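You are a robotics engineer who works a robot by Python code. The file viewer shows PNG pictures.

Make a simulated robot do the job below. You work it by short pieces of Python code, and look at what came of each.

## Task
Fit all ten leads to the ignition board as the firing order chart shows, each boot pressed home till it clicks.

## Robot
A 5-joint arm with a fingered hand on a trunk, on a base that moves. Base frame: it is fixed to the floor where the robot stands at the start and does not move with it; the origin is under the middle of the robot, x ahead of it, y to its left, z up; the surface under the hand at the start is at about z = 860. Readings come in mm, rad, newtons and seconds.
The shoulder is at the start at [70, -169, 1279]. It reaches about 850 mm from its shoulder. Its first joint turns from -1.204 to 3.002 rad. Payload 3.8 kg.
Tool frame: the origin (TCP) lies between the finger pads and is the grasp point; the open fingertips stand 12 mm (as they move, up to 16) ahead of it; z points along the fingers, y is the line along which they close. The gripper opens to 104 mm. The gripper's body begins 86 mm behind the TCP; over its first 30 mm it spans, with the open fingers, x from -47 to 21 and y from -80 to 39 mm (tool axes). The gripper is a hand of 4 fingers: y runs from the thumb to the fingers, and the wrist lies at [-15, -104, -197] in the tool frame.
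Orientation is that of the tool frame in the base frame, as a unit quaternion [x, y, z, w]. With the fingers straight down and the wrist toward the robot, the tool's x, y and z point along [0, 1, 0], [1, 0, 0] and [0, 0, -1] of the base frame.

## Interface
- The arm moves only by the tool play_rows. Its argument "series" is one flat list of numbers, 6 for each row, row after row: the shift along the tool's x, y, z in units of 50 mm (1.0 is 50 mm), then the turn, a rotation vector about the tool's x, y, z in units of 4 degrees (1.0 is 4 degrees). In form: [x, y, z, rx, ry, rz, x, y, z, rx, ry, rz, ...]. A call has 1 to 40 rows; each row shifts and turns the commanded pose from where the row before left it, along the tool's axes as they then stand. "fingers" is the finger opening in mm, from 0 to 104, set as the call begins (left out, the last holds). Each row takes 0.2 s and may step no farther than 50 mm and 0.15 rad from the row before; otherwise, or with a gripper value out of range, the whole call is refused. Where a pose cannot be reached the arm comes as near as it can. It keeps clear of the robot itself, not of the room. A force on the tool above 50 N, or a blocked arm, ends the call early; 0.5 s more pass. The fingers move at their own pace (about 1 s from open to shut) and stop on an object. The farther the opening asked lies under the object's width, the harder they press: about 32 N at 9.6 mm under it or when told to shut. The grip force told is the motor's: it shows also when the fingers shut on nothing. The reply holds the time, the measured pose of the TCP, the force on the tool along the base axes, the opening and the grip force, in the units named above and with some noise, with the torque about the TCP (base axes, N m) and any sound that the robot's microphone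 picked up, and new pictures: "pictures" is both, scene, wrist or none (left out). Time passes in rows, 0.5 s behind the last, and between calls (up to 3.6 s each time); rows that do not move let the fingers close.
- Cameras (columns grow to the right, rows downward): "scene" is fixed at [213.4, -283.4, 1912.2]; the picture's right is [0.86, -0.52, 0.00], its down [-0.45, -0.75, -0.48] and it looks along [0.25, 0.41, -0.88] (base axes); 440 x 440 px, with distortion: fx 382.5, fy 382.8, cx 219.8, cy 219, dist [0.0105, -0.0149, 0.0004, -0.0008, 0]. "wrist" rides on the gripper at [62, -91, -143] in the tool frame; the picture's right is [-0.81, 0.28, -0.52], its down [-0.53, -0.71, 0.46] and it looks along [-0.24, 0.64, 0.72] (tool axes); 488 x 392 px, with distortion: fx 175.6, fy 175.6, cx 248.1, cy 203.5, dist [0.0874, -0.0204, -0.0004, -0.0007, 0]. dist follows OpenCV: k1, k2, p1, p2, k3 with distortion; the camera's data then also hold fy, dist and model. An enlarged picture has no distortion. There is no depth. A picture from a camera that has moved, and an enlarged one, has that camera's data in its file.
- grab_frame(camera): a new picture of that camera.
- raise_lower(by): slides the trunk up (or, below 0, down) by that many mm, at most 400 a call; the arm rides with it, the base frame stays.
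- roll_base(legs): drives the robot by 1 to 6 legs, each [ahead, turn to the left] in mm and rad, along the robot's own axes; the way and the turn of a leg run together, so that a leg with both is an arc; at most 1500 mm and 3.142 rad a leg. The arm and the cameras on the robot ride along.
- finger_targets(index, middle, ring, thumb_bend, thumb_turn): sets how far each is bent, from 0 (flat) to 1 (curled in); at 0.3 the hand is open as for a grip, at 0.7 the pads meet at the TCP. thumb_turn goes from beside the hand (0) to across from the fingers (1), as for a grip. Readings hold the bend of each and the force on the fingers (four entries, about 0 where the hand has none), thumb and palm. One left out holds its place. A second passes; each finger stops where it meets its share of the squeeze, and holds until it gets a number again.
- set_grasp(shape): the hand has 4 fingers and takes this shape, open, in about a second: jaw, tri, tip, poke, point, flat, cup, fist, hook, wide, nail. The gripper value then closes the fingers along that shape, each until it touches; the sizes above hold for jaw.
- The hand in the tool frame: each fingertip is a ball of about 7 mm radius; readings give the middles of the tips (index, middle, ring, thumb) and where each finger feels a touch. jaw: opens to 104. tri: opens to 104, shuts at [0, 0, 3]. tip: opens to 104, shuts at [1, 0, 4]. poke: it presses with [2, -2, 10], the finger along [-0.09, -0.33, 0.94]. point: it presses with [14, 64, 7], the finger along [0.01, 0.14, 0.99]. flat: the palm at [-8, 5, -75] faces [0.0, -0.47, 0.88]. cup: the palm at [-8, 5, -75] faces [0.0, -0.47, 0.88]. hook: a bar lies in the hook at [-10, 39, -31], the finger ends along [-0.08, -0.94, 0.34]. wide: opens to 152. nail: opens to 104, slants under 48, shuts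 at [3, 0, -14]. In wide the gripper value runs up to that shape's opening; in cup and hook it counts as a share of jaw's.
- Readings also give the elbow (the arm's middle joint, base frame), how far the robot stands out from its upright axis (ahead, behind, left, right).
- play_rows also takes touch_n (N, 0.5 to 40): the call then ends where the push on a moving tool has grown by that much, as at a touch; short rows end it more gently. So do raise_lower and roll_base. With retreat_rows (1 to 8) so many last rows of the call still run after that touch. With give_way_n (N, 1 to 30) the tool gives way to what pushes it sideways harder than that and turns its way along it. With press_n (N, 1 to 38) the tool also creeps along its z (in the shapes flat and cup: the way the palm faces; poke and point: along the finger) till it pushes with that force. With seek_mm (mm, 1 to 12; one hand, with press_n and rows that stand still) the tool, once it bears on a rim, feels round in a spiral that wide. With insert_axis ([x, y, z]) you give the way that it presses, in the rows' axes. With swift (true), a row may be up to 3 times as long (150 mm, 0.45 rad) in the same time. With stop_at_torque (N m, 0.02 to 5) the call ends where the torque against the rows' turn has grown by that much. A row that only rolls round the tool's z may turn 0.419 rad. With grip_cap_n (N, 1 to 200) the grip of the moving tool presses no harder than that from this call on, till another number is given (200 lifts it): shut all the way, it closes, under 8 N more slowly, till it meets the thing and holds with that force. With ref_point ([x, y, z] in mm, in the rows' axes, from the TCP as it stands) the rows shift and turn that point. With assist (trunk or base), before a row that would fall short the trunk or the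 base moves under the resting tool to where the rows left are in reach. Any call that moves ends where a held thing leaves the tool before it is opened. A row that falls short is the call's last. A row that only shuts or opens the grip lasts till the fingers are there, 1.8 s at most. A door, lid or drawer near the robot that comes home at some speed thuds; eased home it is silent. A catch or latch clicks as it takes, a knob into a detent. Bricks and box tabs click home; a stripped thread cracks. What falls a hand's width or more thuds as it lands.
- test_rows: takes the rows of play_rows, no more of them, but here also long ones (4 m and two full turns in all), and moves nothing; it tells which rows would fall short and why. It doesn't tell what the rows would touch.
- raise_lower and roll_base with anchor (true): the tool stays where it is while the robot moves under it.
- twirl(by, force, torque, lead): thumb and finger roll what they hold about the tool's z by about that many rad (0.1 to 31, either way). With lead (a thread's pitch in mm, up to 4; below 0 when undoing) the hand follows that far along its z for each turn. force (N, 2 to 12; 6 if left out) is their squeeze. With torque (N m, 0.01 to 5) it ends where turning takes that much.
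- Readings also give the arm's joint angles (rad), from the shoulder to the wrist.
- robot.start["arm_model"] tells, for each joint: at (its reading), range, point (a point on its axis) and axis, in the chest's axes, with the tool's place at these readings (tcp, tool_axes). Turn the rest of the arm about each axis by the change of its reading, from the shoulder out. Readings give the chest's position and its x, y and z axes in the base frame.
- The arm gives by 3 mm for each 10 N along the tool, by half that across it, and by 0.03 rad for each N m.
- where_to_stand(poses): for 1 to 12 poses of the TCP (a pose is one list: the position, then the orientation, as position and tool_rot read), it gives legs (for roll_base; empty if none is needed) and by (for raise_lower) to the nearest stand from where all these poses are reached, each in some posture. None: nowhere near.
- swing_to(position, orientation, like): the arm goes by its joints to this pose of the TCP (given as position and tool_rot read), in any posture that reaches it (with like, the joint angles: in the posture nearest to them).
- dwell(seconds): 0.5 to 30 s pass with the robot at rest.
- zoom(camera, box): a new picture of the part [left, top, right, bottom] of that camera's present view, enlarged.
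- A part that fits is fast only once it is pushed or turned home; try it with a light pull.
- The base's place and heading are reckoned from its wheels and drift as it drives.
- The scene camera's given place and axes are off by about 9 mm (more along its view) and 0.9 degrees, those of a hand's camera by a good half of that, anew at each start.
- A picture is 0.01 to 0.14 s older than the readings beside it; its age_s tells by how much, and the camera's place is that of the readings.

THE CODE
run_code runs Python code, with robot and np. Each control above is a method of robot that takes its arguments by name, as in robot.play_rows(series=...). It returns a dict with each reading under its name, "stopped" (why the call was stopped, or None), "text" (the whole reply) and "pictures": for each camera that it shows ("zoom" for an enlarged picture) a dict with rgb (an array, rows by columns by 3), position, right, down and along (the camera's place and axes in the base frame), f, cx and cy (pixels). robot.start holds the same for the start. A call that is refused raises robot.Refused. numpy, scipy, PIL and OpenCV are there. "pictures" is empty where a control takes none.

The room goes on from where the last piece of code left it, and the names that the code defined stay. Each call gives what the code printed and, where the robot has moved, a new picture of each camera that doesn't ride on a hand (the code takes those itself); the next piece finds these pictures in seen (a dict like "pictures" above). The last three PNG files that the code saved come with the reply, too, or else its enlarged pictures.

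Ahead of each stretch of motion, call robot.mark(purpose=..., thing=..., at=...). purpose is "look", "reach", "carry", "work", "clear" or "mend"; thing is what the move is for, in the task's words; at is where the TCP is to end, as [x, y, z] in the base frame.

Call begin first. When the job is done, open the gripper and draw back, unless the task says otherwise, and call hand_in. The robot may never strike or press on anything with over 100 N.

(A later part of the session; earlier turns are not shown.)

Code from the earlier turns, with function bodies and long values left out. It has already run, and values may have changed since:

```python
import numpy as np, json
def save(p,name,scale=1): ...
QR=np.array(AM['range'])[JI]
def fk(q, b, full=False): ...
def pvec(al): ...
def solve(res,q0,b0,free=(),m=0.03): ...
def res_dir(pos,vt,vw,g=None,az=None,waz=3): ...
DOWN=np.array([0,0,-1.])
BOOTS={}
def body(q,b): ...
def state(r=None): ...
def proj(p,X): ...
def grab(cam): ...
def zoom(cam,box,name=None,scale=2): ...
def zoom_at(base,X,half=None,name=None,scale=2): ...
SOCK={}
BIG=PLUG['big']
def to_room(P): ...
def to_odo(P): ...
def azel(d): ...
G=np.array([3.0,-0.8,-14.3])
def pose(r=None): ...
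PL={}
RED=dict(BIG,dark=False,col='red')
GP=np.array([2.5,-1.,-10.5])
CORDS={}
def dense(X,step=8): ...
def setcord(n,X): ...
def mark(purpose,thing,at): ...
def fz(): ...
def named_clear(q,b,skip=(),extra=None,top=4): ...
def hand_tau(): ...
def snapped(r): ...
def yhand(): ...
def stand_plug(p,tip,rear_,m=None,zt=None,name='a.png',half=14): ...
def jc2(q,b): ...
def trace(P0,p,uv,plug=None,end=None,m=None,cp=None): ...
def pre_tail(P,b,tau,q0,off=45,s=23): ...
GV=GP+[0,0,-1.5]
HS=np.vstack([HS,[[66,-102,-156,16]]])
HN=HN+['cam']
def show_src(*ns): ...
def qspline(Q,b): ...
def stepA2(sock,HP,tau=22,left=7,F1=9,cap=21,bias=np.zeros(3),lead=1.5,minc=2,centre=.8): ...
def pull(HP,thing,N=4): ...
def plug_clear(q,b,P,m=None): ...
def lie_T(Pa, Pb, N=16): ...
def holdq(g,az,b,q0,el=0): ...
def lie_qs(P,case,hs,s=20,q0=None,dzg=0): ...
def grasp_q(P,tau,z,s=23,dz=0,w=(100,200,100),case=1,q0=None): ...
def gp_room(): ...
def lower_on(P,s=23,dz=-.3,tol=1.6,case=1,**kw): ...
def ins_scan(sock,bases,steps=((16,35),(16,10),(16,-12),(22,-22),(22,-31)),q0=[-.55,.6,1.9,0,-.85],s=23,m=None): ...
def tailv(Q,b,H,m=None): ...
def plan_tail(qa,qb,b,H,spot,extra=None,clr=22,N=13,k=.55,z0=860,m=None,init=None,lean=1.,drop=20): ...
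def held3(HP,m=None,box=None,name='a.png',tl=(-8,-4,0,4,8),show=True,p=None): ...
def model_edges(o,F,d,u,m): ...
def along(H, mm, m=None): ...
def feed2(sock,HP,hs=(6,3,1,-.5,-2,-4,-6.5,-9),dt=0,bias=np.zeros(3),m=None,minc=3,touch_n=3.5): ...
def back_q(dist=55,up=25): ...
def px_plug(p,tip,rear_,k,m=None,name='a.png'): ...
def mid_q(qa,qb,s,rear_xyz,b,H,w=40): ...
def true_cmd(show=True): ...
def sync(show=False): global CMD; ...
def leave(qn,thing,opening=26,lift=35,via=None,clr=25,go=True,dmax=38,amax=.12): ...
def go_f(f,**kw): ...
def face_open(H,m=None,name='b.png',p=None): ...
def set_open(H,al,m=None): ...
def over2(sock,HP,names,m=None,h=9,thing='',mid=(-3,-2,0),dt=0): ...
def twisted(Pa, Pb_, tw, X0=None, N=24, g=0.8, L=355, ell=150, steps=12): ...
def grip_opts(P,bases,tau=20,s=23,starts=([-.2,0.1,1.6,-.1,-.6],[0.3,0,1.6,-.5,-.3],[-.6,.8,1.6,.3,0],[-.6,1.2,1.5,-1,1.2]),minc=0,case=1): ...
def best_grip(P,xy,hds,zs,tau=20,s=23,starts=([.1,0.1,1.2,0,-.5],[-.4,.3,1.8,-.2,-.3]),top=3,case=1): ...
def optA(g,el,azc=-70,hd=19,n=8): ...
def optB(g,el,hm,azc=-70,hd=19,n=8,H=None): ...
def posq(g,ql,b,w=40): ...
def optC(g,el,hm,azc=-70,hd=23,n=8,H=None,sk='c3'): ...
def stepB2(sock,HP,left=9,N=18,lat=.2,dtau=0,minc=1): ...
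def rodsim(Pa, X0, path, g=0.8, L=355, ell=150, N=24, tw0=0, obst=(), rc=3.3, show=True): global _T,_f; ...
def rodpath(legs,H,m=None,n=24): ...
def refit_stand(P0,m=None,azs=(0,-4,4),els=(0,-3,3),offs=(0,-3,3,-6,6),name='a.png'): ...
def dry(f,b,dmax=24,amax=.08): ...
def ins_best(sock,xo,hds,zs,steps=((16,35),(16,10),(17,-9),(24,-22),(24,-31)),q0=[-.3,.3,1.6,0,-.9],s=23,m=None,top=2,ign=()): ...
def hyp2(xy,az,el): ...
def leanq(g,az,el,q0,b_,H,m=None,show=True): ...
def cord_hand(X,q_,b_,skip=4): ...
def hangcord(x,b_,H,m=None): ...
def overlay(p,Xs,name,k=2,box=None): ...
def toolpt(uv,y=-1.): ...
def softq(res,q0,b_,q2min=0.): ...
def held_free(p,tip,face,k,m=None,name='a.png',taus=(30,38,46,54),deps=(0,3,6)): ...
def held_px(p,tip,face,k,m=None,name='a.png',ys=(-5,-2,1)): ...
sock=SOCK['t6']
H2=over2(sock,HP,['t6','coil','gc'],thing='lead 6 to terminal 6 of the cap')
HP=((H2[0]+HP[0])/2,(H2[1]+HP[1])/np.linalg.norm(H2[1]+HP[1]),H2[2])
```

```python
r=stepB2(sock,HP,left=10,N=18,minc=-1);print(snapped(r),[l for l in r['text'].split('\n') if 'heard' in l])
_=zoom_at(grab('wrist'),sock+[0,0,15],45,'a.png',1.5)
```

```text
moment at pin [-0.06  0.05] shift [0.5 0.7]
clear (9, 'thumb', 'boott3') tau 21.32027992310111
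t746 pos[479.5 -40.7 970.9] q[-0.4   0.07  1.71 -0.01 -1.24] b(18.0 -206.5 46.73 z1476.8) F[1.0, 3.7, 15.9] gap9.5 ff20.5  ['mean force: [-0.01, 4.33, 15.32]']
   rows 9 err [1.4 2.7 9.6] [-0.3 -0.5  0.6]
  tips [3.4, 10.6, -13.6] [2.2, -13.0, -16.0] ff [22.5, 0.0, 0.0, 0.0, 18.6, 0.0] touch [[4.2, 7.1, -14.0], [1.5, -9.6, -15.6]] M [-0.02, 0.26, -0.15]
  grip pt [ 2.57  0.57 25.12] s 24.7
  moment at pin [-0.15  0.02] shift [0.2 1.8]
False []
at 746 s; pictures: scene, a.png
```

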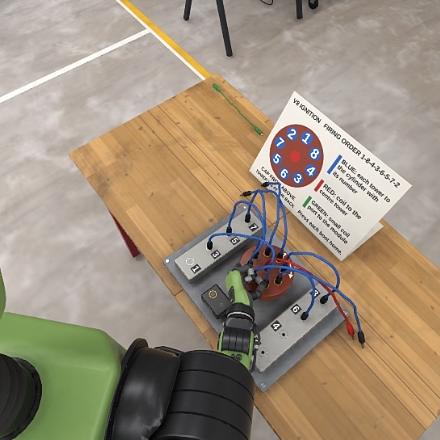

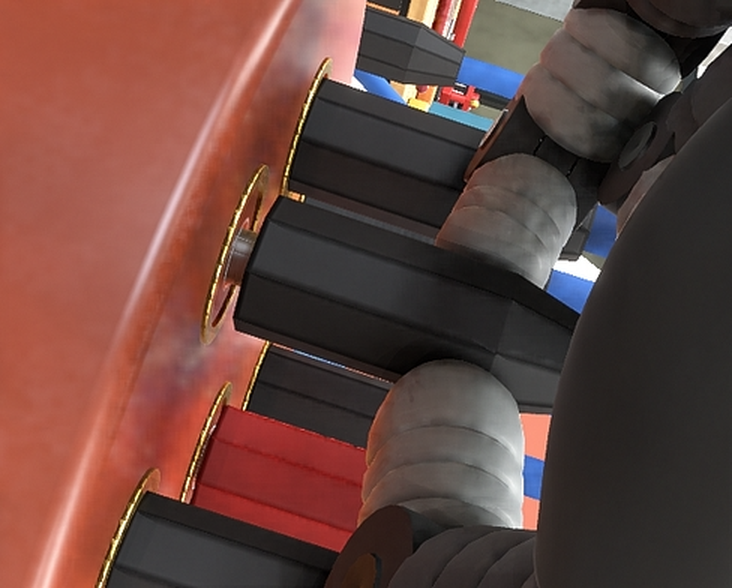

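```python
r=stepB2(sock,HP,left=3.5,N=19,minc=-1);print(snapped(r),[l for l in r['text'].split('\n') if 'heard' in l])
_=zoom_at(grab('wrist'),sock+[0,0,15],45,'a.png',1.5)
```

```text
moment at pin [-0.15  0.02] shift [0.2 1.8]
clear (9, 'thumb', 'boott3') tau 21.209154395570213
t747 pos[478.6 -38.7 967.2] q[-0.4   0.07  1.69  0.01 -1.24] b(17.6 -206.2 46.72 z1476.8) F[-0.3, 0.6, 19.9] gap9.8 ff20.6  ['mean force: [-0.43, 1.62, 18.81]', 'heard: snap']
   rows 5 err [ 0.2  3.7 11.2] [-0.2 -0.7  0.7]
  tips [4.5, 10.9, -14.4] [1.4, -12.9, -16.0] ff [21.0, 0.0, 0.0, 0.1, 20.6, 0.0] touch [[4.4, 8.0, -14.1], [0.6, -9.8, -16.8]] M [0.09, 0.27, -0.14]
  grip pt [ 1.54  0.03 21.19] s 24.7
  moment at pin [ 0.1  -0.03] shift [-0.3 -1.2]
True ['heard: snap']
at 747 s; pictures: scene, a.png
```

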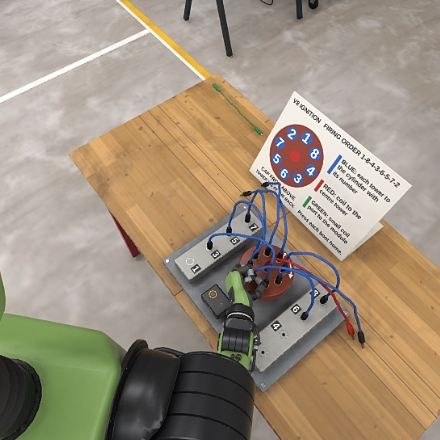

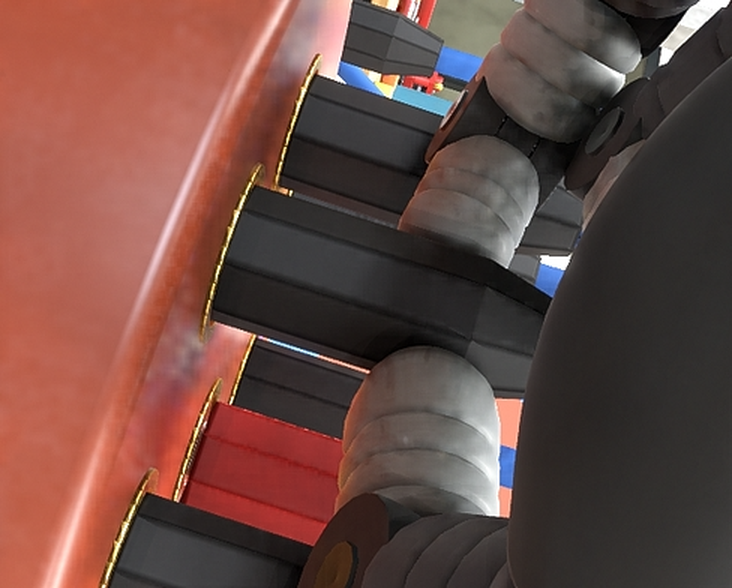

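```python
r=pull(HP,'lead 6 at terminal 6')
_=zoom_at(grab('wrist'),sock+[0,0,15],45,'a.png',1.5)
print(BOOTS.keys(),BOOTS['t5'])
ps=zoom('scene',[200,200,380,380]);save(ps,'b.png',2)
```

```text
t748 pos[478.5 -39.7 970.2] q[-0.4   0.06  1.71 -0.02 -1.25] b(19.2 -206.5 46.72 z1475.0) F[0.2, -0.3, 3.5] gap9.5 ff21.2  ['mean force: [-0.11, -0.8, 4.01]']
   rows 6 err [ 0.7 -1.2  5.1] [ 0.  -0.2  0.1]
t749 pos[477.6 -38.5 969.7] q[-0.4   0.06  1.72 -0.03 -1.25] b(20.9 -208.2 46.72 z1476.9) F[1.8, -1.8, -2.3] gap9.1 ff21.0  ['mean force: [0.78, -2.2, -1.88]']
   rows 4 err [ 0.1 -1.4 -0.4] [-0.  -0.1 -0.1]
moved [0.66 0.73 2.55]
dict_keys(['t1', 't2', 't7', 'c7', 't8', 'c8', 'tc', 't4', 't5', 'c5', 'c3', 't3', 'c6']) [473.11   9.45 946.86]
at 749 s; pictures: scene, a.png, b.png
```

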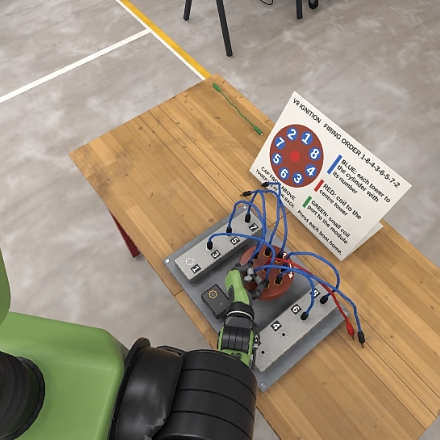

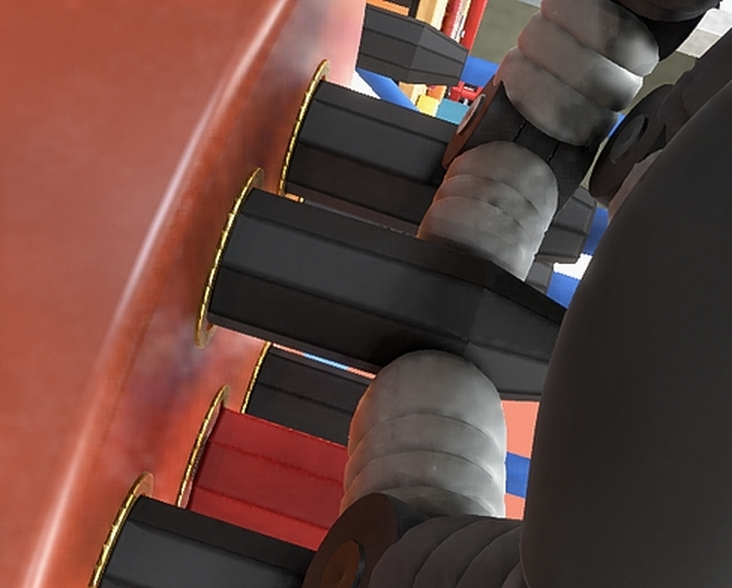

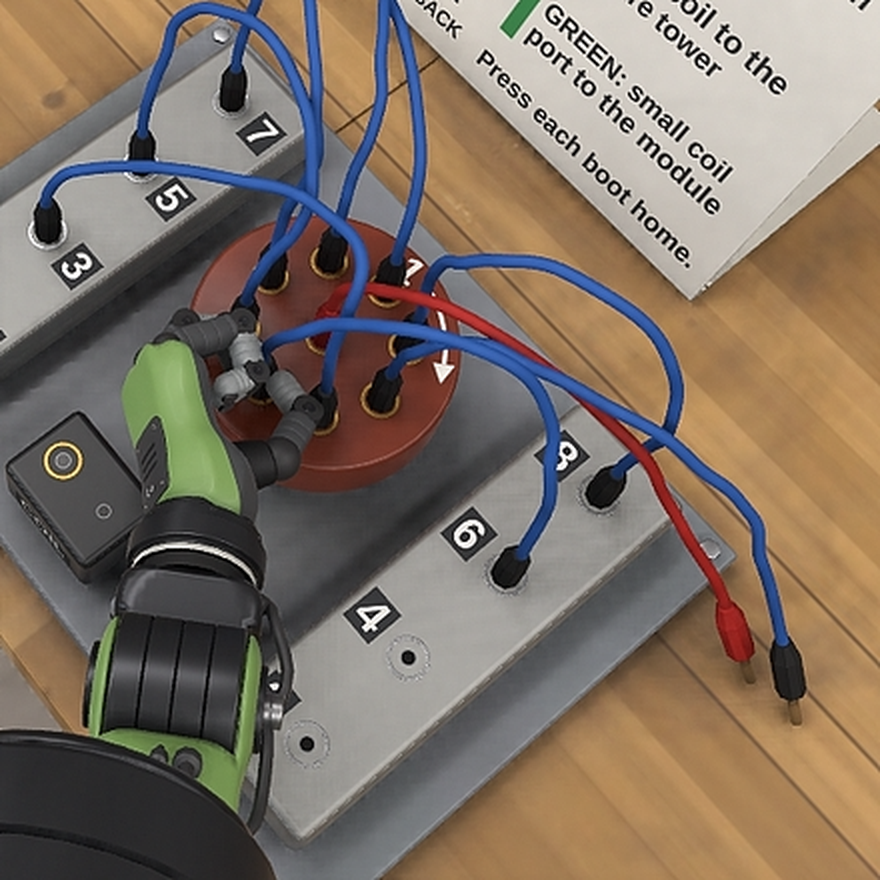

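```python
BOOTS['t6']=SOCK['t6'].copy()
uv=np.array([(520,555),(535,535),(548,510),(553,470),(553,440),(548,410),(540,390),(520,368),(500,355),(470,345),(440,338),(390,329),(340,325),(310,328),(290,332),(275,340),(265,350)])/2.
uv=dense(uv,2) if False else np.vstack([np.linspace(uv[i],uv[i+1],5)[:-1] for i in range(len(uv)-1)])
X,T=trace(SOCK['c6']+[0,0,BIG['L']],ps,uv,end=(SOCK['t6']+[0,0,BIG['L']],DOWN))
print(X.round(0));setcord('L6c',X[:17])
for k,v in CORDS.items(): print(k,len(v),v[0].round(0),v[v[:,2].argmax()].round(0),v[-1].round(0))
show_src('best_grip','grip_opts','pre_tail','tail_path','refit_stand','stand_plug','close','safe_trunk','safe_turn','move_base','drive','plan')
```

```text
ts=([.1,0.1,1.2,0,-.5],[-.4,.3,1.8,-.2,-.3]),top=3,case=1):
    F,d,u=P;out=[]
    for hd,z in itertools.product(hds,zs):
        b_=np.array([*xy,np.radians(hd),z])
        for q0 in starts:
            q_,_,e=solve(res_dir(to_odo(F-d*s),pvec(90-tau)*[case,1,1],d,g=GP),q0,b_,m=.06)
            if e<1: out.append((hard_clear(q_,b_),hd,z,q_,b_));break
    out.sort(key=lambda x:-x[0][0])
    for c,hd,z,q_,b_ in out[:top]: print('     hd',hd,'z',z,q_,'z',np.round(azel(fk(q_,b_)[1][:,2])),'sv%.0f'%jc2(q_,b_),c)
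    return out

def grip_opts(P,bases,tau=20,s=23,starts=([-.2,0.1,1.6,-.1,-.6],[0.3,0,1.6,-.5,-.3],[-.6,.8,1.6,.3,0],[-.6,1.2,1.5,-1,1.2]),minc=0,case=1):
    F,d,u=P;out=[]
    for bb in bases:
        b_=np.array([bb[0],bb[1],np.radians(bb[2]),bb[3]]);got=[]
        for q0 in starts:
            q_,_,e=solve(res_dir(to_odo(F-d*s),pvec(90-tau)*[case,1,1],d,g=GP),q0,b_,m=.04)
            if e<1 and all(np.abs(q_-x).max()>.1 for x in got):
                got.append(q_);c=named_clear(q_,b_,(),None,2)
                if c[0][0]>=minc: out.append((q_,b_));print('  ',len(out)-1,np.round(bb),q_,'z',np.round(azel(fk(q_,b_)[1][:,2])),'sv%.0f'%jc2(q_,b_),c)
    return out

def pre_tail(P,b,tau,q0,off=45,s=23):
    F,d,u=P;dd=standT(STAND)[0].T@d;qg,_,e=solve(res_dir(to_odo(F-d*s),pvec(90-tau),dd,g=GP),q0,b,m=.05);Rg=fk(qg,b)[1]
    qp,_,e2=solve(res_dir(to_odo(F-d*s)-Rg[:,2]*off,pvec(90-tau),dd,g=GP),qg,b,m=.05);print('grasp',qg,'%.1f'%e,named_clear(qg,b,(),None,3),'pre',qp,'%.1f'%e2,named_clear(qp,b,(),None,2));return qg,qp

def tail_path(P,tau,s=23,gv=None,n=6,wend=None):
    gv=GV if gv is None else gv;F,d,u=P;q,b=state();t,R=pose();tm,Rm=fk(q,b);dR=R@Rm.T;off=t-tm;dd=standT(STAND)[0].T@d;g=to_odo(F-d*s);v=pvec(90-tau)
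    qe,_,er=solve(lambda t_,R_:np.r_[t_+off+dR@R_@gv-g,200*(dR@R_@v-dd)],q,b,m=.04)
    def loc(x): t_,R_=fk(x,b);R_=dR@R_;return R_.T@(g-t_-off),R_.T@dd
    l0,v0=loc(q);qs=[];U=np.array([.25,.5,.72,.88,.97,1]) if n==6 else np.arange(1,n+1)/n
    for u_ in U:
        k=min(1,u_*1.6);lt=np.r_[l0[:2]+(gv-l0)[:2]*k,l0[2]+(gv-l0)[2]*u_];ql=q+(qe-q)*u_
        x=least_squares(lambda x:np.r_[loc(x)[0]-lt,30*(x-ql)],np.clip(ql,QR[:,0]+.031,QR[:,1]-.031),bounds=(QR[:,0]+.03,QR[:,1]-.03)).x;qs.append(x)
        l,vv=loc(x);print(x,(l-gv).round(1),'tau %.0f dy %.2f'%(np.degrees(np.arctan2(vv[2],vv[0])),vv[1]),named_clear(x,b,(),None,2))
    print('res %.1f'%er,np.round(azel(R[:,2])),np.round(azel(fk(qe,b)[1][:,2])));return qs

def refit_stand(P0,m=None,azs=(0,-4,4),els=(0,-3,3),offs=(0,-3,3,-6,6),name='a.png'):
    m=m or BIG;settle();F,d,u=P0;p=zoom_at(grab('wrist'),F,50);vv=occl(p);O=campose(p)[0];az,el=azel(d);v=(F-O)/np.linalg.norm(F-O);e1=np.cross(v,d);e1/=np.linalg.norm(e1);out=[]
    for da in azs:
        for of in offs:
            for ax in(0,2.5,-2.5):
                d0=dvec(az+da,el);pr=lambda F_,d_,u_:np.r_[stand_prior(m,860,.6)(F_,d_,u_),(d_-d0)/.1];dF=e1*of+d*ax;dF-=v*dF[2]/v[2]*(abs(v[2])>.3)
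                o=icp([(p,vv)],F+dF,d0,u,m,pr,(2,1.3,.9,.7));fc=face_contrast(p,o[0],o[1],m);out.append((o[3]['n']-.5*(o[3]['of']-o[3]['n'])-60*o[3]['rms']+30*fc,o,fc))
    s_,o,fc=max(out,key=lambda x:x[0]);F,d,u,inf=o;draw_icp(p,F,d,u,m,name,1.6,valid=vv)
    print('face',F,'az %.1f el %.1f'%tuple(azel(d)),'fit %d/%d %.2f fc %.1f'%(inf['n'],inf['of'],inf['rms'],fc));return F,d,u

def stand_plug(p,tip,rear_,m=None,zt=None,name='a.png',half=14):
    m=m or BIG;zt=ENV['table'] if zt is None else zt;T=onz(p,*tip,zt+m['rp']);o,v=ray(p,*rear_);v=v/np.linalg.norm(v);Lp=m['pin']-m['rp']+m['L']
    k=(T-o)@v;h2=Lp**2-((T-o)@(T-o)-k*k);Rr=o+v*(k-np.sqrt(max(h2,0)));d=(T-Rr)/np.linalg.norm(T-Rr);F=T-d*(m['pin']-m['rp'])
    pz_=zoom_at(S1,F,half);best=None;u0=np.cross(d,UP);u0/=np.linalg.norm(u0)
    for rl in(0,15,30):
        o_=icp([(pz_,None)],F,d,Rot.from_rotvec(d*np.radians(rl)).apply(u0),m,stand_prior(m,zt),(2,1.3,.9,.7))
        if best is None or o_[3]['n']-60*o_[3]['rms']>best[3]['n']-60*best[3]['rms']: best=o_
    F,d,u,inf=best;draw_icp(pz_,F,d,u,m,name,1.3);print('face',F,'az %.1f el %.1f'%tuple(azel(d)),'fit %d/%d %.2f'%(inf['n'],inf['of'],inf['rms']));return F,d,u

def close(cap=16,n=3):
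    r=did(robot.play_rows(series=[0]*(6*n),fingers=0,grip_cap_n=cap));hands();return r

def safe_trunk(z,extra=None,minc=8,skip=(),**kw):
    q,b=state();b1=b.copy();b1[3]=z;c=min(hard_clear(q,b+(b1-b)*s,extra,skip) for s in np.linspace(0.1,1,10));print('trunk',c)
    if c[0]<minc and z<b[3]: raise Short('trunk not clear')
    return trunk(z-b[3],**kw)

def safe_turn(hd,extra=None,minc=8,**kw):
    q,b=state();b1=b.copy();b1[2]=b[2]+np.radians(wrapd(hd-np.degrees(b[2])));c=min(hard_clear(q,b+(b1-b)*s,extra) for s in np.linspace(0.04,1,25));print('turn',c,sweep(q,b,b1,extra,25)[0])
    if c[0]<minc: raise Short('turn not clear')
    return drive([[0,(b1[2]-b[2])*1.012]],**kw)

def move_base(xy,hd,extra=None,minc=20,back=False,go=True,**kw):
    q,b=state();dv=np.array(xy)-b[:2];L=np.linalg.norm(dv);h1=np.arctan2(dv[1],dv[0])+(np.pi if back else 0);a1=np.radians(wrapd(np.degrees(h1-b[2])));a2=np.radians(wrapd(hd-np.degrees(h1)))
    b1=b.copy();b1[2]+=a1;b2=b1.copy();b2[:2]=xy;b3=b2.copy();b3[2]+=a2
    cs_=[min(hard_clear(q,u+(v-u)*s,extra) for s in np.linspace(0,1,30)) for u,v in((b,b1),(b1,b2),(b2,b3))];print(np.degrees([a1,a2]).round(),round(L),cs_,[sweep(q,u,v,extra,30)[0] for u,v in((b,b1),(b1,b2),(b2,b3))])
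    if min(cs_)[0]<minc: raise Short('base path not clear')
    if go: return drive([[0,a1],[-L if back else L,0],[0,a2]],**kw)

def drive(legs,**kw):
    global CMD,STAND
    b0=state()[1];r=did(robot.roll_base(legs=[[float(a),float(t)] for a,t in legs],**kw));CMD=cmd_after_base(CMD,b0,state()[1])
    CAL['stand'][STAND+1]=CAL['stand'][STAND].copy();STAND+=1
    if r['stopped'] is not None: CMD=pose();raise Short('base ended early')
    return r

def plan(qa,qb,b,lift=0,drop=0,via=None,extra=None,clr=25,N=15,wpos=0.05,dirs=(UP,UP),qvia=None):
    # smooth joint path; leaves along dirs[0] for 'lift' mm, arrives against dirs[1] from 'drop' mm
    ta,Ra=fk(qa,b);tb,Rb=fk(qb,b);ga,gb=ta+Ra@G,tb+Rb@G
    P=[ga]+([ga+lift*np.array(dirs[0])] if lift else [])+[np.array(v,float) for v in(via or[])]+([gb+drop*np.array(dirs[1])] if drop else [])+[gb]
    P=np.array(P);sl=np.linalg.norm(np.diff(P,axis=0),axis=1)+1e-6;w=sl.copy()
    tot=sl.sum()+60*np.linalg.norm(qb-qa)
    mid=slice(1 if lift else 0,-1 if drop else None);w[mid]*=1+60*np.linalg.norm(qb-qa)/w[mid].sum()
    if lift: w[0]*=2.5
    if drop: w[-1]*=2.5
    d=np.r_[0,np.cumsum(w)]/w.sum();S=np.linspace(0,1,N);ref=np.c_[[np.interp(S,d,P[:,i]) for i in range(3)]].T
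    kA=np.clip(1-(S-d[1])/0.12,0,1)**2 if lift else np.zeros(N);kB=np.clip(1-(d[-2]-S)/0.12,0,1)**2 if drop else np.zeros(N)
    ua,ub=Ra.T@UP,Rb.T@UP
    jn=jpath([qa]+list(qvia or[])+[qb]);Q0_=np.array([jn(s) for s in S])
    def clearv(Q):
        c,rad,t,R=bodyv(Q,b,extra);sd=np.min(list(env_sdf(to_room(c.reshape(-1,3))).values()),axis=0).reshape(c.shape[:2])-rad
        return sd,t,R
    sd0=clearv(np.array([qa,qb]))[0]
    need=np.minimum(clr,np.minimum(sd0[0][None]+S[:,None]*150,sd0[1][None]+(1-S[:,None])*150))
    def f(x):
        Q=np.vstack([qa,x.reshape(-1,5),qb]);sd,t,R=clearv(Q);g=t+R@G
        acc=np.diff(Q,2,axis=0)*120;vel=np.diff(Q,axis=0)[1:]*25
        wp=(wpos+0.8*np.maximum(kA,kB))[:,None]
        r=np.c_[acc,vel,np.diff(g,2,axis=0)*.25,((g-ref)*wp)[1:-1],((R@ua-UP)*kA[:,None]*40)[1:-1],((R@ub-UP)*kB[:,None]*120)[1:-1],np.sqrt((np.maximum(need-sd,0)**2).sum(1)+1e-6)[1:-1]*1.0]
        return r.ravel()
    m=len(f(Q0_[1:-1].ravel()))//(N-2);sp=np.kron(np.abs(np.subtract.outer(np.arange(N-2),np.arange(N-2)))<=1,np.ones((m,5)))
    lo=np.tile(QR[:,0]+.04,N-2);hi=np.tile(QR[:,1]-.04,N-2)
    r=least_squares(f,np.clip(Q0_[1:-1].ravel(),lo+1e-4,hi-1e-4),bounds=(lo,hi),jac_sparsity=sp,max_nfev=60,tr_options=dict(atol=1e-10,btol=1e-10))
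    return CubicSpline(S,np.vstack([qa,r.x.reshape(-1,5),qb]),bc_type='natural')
at 749 s; pictures: none, as the robot has not moved
```

```python
for k,v in CORDS.items(): print(k,len(v),v[0].round(0),v[v[:,2].argmax()].round(0),v[-1].round(0))
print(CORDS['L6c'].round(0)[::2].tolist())
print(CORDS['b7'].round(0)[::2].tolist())
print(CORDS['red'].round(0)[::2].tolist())
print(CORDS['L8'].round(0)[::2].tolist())
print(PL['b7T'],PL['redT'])
show_src('topview','rep','simpath','rodsim','rodpath','hangcord')
```

```text
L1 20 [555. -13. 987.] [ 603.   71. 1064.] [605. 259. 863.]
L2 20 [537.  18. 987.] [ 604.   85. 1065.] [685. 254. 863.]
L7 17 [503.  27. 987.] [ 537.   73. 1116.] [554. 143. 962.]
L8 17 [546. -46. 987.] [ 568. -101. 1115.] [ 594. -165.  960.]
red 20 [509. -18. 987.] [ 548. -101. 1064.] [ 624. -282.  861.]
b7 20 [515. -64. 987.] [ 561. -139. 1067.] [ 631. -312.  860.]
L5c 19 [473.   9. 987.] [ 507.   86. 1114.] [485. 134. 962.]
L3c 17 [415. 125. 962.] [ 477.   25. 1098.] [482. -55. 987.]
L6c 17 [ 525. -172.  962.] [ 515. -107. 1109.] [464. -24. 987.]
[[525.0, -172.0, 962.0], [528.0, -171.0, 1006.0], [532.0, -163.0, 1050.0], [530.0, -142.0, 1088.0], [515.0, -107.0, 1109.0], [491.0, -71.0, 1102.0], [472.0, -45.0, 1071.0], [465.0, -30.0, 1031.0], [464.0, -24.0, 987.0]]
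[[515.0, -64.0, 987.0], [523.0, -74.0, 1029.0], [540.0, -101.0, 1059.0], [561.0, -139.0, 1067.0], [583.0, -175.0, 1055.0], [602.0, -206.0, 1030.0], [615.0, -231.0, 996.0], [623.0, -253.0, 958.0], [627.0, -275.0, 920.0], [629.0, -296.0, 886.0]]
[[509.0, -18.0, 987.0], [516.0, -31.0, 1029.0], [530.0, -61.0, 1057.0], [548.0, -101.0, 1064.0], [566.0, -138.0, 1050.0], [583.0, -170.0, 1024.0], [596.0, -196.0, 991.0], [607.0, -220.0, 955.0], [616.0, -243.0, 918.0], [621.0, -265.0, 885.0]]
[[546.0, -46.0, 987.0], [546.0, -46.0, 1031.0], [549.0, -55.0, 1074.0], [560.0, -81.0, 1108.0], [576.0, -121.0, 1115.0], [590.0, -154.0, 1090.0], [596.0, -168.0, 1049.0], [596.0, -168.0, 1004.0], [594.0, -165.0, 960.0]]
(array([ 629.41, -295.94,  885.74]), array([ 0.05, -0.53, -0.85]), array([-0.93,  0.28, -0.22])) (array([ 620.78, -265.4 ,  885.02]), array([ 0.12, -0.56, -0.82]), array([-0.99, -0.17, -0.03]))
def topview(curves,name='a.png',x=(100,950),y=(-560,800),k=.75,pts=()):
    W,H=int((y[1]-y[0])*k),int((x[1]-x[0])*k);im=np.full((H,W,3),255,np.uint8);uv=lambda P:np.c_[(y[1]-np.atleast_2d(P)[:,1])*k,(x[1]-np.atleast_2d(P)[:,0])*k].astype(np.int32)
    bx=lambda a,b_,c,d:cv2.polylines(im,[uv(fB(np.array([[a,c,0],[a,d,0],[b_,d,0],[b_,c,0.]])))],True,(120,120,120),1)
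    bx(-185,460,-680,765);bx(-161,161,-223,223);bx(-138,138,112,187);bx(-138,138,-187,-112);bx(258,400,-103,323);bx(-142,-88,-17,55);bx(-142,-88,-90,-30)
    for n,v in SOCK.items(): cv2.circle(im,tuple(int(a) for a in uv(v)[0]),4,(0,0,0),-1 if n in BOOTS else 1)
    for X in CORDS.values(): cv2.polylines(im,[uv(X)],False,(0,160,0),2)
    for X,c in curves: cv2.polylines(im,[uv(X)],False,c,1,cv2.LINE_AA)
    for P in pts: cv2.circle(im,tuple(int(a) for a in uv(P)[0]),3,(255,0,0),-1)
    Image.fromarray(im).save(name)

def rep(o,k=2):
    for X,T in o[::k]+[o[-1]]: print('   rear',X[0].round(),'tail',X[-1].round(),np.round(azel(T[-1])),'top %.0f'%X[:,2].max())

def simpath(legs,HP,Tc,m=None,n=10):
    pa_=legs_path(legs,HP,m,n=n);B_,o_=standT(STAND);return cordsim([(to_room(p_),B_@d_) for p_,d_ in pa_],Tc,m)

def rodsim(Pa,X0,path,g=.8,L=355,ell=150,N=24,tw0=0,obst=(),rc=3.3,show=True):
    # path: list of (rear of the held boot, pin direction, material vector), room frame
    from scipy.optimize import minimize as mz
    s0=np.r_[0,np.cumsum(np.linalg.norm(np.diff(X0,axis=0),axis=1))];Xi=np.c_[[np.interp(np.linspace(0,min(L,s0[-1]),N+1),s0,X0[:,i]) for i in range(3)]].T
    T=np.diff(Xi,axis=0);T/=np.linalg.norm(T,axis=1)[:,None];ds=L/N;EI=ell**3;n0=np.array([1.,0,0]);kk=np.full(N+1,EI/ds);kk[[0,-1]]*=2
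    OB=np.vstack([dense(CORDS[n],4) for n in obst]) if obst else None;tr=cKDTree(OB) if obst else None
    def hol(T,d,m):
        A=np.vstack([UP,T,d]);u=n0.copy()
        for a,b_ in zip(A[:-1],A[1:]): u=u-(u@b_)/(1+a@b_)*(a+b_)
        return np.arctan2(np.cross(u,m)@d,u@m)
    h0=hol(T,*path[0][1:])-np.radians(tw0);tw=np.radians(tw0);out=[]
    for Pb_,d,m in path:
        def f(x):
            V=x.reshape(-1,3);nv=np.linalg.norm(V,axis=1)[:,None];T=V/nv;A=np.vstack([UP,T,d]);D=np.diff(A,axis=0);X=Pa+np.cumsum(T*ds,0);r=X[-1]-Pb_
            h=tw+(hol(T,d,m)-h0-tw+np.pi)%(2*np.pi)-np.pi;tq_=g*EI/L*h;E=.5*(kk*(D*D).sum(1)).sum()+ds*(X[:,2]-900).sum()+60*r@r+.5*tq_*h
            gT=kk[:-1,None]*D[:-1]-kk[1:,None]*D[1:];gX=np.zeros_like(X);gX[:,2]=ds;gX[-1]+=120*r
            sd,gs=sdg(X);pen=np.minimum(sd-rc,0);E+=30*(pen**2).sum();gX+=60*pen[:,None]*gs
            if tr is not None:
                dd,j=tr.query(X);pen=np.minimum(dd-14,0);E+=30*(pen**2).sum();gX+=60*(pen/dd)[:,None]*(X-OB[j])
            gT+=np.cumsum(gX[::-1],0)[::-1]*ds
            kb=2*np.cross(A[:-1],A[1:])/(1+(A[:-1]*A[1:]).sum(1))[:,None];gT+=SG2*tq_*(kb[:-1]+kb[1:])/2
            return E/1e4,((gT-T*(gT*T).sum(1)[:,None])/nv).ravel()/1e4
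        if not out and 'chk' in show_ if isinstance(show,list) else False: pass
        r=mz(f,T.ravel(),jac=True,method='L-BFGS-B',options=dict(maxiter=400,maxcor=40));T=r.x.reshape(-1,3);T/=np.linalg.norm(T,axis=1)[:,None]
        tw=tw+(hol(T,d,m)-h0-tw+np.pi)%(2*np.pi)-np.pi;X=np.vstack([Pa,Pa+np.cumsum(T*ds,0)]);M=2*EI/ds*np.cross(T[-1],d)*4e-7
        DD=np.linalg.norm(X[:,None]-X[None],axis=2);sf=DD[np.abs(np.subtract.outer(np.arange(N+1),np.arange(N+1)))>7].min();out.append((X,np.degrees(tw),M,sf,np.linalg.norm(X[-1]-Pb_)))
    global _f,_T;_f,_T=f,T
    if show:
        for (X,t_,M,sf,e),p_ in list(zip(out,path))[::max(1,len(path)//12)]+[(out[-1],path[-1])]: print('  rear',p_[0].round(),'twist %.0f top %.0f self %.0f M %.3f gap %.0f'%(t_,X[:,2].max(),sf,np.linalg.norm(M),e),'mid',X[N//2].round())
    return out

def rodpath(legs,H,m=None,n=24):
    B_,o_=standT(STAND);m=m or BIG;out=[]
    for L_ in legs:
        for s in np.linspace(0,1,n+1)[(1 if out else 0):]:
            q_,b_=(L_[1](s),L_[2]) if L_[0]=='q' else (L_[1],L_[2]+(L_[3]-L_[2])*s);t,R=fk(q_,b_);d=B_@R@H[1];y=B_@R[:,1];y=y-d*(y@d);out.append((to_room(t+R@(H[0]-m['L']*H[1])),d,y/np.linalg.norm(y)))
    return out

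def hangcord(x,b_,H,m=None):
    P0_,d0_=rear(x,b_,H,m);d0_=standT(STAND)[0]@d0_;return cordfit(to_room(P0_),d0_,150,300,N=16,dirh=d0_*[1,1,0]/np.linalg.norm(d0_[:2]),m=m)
at 749 s; pictures: none, as the robot has not moved
```

```python
S1=grab('scene');q,b=state()
pz=zoom_at(S1,np.array([625,-282,890.]),22);save(pz,'b.png',2)
for n in('b7T','redT'):
    F,d,u=PL[n];print(n,(proj(pz,F+d*BIG['pin'])*2).round(),(proj(pz,F-d*BIG['L'])*2).round())
for hd in(36,40,46.72,52):
    print('grip hd',hd);o=best_grip(PL['b7T'],b[:2],[hd],[1200,1250,1300,1350,1400],top=3) 
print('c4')
o=ins_best(SOCK['c4'],b[:2],[36,40,46.72,52],[1300,1350,1400,1440,1474],q0=[-0.9,0.92,1.75,0.56,-0.75],top=12)
show_src('best_grip')
```

```text
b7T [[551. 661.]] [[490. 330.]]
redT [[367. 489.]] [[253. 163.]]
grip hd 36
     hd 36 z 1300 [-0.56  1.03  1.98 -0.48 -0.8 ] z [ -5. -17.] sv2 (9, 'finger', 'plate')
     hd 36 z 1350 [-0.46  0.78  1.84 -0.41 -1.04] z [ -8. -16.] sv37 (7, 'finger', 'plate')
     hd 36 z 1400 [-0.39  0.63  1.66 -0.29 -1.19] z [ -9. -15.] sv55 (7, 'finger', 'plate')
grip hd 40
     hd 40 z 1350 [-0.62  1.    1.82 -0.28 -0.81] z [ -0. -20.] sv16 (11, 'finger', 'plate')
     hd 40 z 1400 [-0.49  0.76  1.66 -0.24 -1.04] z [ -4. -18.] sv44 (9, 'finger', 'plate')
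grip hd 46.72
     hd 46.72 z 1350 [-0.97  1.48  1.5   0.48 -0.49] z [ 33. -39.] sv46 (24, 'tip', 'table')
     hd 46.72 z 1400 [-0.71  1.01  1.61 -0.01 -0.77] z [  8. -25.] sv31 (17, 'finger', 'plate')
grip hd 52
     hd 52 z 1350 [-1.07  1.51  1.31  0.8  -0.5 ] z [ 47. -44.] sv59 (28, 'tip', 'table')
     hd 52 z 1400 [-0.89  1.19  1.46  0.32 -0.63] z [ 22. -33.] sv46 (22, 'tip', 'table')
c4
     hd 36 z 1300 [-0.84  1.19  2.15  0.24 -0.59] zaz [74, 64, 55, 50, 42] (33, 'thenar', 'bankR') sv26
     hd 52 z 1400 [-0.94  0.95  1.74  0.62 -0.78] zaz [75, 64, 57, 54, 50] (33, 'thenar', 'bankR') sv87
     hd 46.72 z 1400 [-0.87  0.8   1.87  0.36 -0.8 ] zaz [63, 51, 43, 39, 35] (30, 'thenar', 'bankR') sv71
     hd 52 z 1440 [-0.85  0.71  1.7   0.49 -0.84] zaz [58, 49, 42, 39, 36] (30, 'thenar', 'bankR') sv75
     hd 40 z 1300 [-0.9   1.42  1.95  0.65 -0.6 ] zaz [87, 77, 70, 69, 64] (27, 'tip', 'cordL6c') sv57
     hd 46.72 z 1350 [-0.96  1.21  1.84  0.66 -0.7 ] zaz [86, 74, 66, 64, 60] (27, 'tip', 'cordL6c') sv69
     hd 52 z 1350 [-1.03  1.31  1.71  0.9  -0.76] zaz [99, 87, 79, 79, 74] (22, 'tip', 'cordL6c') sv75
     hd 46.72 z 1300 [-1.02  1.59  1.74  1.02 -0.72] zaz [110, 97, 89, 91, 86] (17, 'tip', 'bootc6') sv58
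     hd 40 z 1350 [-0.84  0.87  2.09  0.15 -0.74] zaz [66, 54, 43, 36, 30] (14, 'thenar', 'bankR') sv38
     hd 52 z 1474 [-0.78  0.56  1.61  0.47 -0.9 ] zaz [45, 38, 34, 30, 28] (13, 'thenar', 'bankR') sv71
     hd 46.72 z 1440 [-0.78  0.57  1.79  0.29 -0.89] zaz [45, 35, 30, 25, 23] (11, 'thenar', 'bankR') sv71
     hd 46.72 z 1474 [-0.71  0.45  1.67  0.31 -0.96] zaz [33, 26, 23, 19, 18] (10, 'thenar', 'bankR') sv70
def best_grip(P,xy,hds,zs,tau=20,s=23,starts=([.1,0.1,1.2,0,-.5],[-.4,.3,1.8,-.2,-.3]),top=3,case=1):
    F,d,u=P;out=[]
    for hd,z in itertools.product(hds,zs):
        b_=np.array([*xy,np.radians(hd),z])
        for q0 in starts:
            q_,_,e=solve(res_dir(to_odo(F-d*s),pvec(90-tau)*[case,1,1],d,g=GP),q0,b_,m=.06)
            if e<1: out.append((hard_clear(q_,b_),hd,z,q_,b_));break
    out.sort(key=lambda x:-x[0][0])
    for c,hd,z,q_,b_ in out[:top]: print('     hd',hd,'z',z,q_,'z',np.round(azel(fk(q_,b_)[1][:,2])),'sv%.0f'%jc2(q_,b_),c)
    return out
at 749 s; pictures: b.png
```

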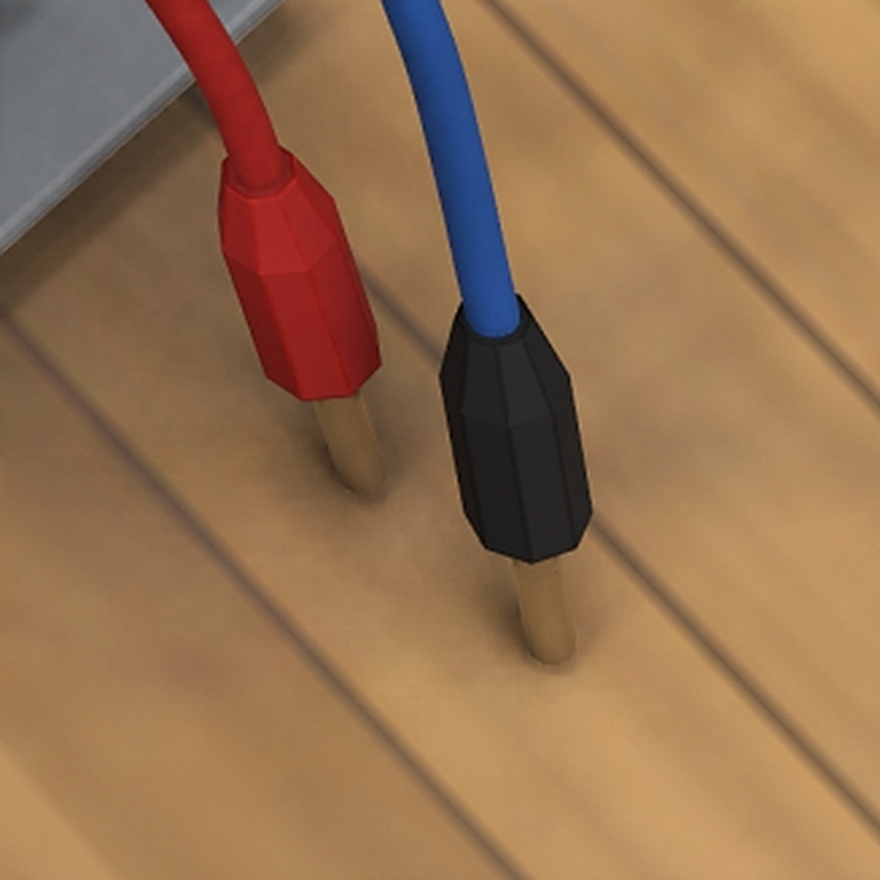

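```python
P=stand_plug(pz,(275.5,329),(245,162));Pr=stand_plug(pz,(183.5,244),(128,85),m=RED,name='c.png')
def seg_spheres(P,m=None):
    m=m or BIG;F,d,u=P;return np.array([np.r_[F-d*k,7.6 if k<28 else 6] for k in np.arange(2,m['L']+1,4)]+[np.r_[F+d*k,3] for k in np.arange(3,m['pin'],4)])
def clear_to(q_,b_,SP):
    s,nm=body(q_,b_);D=np.linalg.norm(to_room(s[:,:3])[:,None]-SP[None,:,:3],axis=2)-s[:,3,None]-SP[None,:,3];i=np.unravel_index(D.argmin(),D.shape);return round(float(D.min()),1),nm[i[0]]
SPr=seg_spheres(Pr,RED)
show_src('body')
F,d,u=P
for hd in(40,46.72,52):
  for z in(1220,1250,1280,1300,1320,1340):
    b_=np.array([b[0],b[1],np.radians(hd),z])
    for ta in(16,20):
        q_,_,e=solve(res_dir(to_odo(F-d*23.5),pvec(90-ta),d,g=GP),[-0.98,1.7,1.33,.9,-0.45],b_,m=.05)
        if e<1: print(hd,z,ta,q_,np.round(azel(fk(q_,b_)[1][:,2])),'sv%.0f'%jc2(q_,b_),clear_to(q_,b_,SPr),[c for c in named_clear(q_,b_,(),None,6) if c[2]!='cordb7'][:2])
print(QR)
```

```text
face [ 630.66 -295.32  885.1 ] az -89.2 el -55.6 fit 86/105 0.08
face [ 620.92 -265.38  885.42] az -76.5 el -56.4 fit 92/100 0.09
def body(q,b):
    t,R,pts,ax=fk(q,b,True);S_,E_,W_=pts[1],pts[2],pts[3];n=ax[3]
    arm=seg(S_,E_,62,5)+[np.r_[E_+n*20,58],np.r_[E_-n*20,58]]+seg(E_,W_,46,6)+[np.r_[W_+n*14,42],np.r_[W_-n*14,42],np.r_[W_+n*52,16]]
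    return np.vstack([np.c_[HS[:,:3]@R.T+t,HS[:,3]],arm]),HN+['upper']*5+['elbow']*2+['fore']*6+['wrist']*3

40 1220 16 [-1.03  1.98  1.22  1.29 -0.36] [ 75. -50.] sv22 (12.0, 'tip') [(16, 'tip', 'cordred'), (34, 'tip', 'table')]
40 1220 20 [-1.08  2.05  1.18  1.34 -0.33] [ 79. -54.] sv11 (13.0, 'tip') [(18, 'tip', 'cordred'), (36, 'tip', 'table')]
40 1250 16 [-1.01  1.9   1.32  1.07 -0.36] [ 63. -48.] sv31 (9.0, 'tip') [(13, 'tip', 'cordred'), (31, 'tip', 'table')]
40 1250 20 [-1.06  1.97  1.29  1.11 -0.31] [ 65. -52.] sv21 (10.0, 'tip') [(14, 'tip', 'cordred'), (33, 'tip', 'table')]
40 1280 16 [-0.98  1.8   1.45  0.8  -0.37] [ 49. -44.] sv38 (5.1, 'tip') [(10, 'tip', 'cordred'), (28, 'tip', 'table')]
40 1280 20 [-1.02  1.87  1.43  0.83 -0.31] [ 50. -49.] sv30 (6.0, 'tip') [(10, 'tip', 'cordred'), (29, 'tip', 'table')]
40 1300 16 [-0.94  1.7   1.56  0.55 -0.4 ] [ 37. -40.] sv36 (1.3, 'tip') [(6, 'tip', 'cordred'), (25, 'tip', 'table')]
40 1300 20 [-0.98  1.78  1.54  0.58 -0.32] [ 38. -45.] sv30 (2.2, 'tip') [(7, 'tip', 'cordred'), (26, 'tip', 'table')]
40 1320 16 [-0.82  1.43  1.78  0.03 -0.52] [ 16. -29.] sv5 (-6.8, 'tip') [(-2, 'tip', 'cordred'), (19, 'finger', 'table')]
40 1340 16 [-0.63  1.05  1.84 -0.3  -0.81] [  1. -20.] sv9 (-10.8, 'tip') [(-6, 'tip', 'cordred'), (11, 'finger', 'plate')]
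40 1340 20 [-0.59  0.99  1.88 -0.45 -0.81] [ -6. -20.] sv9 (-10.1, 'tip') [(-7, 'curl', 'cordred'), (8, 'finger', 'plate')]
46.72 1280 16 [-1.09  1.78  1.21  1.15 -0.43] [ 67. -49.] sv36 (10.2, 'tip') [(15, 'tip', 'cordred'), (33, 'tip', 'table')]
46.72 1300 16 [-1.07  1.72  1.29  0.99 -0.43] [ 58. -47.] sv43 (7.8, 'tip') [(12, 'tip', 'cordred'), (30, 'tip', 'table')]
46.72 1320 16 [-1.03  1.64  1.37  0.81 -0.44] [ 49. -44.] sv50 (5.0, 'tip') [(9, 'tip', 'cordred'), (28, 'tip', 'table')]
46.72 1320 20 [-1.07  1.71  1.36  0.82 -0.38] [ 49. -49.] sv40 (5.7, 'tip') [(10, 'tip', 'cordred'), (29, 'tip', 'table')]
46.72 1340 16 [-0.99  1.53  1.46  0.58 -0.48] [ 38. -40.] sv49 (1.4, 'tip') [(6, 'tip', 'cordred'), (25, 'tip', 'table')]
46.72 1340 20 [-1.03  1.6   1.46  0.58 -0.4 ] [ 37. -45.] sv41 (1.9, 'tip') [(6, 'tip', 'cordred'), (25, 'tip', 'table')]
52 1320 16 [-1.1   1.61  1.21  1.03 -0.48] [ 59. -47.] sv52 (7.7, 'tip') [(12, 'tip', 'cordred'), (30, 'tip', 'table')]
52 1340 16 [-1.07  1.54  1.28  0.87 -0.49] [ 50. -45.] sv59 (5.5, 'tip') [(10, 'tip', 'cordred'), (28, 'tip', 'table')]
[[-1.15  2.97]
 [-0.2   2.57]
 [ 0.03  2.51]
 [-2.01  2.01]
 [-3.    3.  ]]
at 749 s; pictures: a.png, c.png
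```

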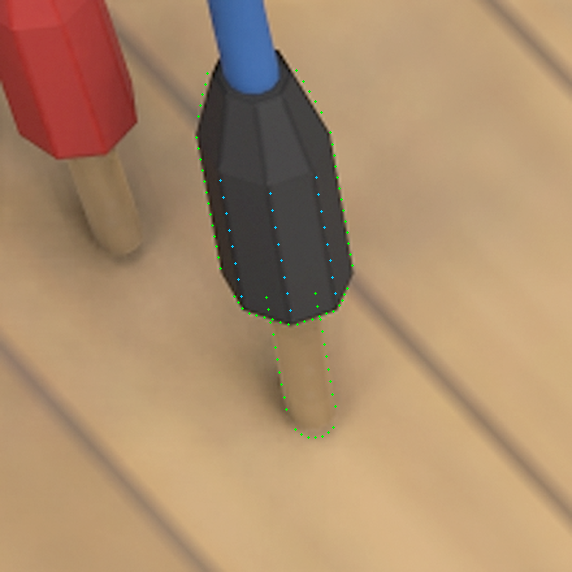

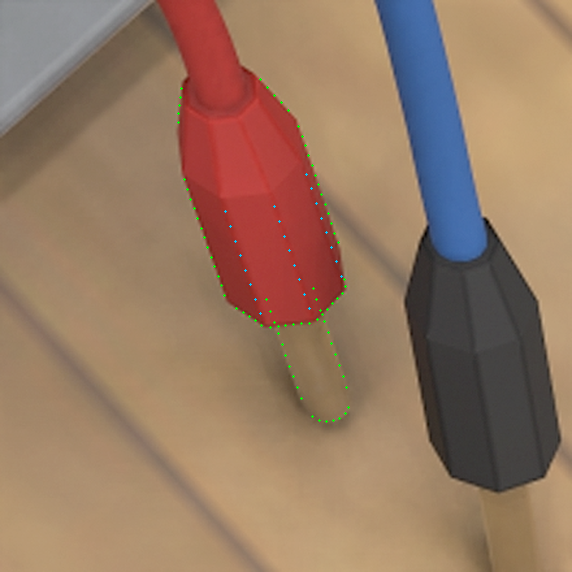

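```python
print([(n,s.round(0).tolist()) for n,s in zip(HN,HS) if n in('tip','thumb','finger','curl')]);print(GP,GV,G)
for hd,z in((46.72,1290),(46.72,1300),(46.72,1310),(46.72,1320),(42,1270),(42,1285)):
    b_=np.array([b[0],b[1],np.radians(hd),z]);print(hd,z);qg,qp=pre_tail(P,b_,17,[-1.05,1.72,1.29,.99,-.43],off=38,s=23.5);print('   ',clear_to(qg,b_,SPr),np.round(azel(fk(qg,b_)[1][:,2])),np.round(azel(fk(qp,b_)[1][:,2])),'sv',round(jc2(qg,b_)),round(jc2(qp,b_)))
```

```text
[('tip', [2.0, 21.0, -14.0, 8.0]), ('tip', [5.0, 36.0, -14.0, 8.0]), ('tip', [2.0, -21.0, -15.0, 8.0]), ('tip', [3.0, -41.0, -19.0, 8.0]), ('finger', [7.0, 42.0, -24.0, 8.0]), ('finger', [9.0, 45.0, -36.0, 8.0]), ('finger', [10.0, 38.0, -48.0, 10.0]), ('finger', [12.0, 27.0, -63.0, 10.0]), ('thumb', [3.0, -42.0, -30.0, 10.0]), ('thumb', [4.0, -42.0, -40.0, 10.0]), ('thumb', [4.0, -43.0, -50.0, 10.0]), ('thumb', [4.0, -40.0, -62.0, 15.0]), ('thumb', [5.0, -35.0, -85.0, 15.0]), ('curl', [-11.0, 23.0, -31.0, 8.0]), ('curl', [-10.0, 10.0, -33.0, 8.0]), ('curl', [-10.0, -3.0, -35.0, 8.0]), ('curl', [-31.0, 23.0, -38.0, 8.0]), ('curl', [-28.0, 10.0, -40.0, 8.0]), ('curl', [-26.0, -3.0, -42.0, 8.0]), ('curl', [-11.0, 23.0, -40.0, 9.0]), ('curl', [-12.0, 27.0, -61.0, 9.0]), ('curl', [-32.0, 23.0, -46.0, 9.0]), ('curl', [-35.0, 25.0, -63.0, 9.0]), ('curl', [-25.0, -7.0, -55.0, 7.0])]
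[  2.5  -1.  -10.5] [  2.5  -1.  -12. ] [  3.   -0.8 -14.3]
46.72 1290
grasp [-1.08  1.76  1.25  1.08 -0.4 ] 0.0 [(4, 'curl', 'cordb7'), (13, 'tip', 'cordred'), (32, 'tip', 'table')] pre [-1.1   1.77  1.12  1.32 -0.42] 13.8 [(25, 'tip', 'cordb7'), (45, 'tip', 'cordred')]
    (8.9, 'tip') [ 63. -49.] [ 74. -48.] sv 38 36
46.72 1300
grasp [-1.07  1.73  1.28  0.99 -0.4 ] 0.0 [(4, 'curl', 'cordb7'), (12, 'tip', 'cordred'), (31, 'tip', 'table')] pre [-1.1   1.75  1.16  1.26 -0.43] 12.5 [(26, 'tip', 'cordb7'), (45, 'tip', 'cordred')]
    (7.7, 'tip') [ 58. -48.] [ 71. -48.] sv 42 38
46.72 1310
grasp [-1.06  1.69  1.32  0.9  -0.4 ] 0.0 [(4, 'curl', 'cordb7'), (11, 'tip', 'cordred'), (30, 'tip', 'table')] pre [-1.1   1.73  1.19  1.2  -0.44] 10.9 [(26, 'tip', 'cordb7'), (45, 'tip', 'cordred')]
    (6.4, 'tip') [ 53. -47.] [ 68. -48.] sv 45 40
46.72 1320
grasp [-1.04  1.65  1.37  0.81 -0.41] 0.0 [(4, 'curl', 'cordb7'), (9, 'tip', 'cordred'), (28, 'tip', 'table')] pre [-1.1   1.71  1.22  1.13 -0.44] 9.0 [(25, 'tip', 'cordb7'), (45, 'tip', 'cordred')]
    (4.9, 'tip') [ 48. -46.] [ 65. -48.] sv 48 41
42 1270
grasp [-1.03  1.85  1.32  1.02 -0.35] 0.0 [(4, 'curl', 'cordb7'), (13, 'tip', 'cordred'), (31, 'tip', 'table')] pre [-1.1   1.91  1.16  1.34 -0.4 ] 4.7 [(27, 'tip', 'cordb7'), (50, 'tip', 'cordred')]
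    (8.1, 'tip') [ 60. -49.] [ 78. -50.] sv 34 22
42 1285
grasp [-1.02  1.8   1.39  0.88 -0.35] 0.0 [(4, 'curl', 'cordb7'), (11, 'tip', 'cordred'), (30, 'tip', 'table')] pre [-1.1   1.89  1.21  1.25 -0.41] 3.0 [(26, 'tip', 'cordb7'), (50, 'tip', 'cordred')]
    (6.2, 'tip') [ 53. -47.] [ 73. -50.] sv 38 24
at 749 s; pictures: none, as the robot has not moved
```

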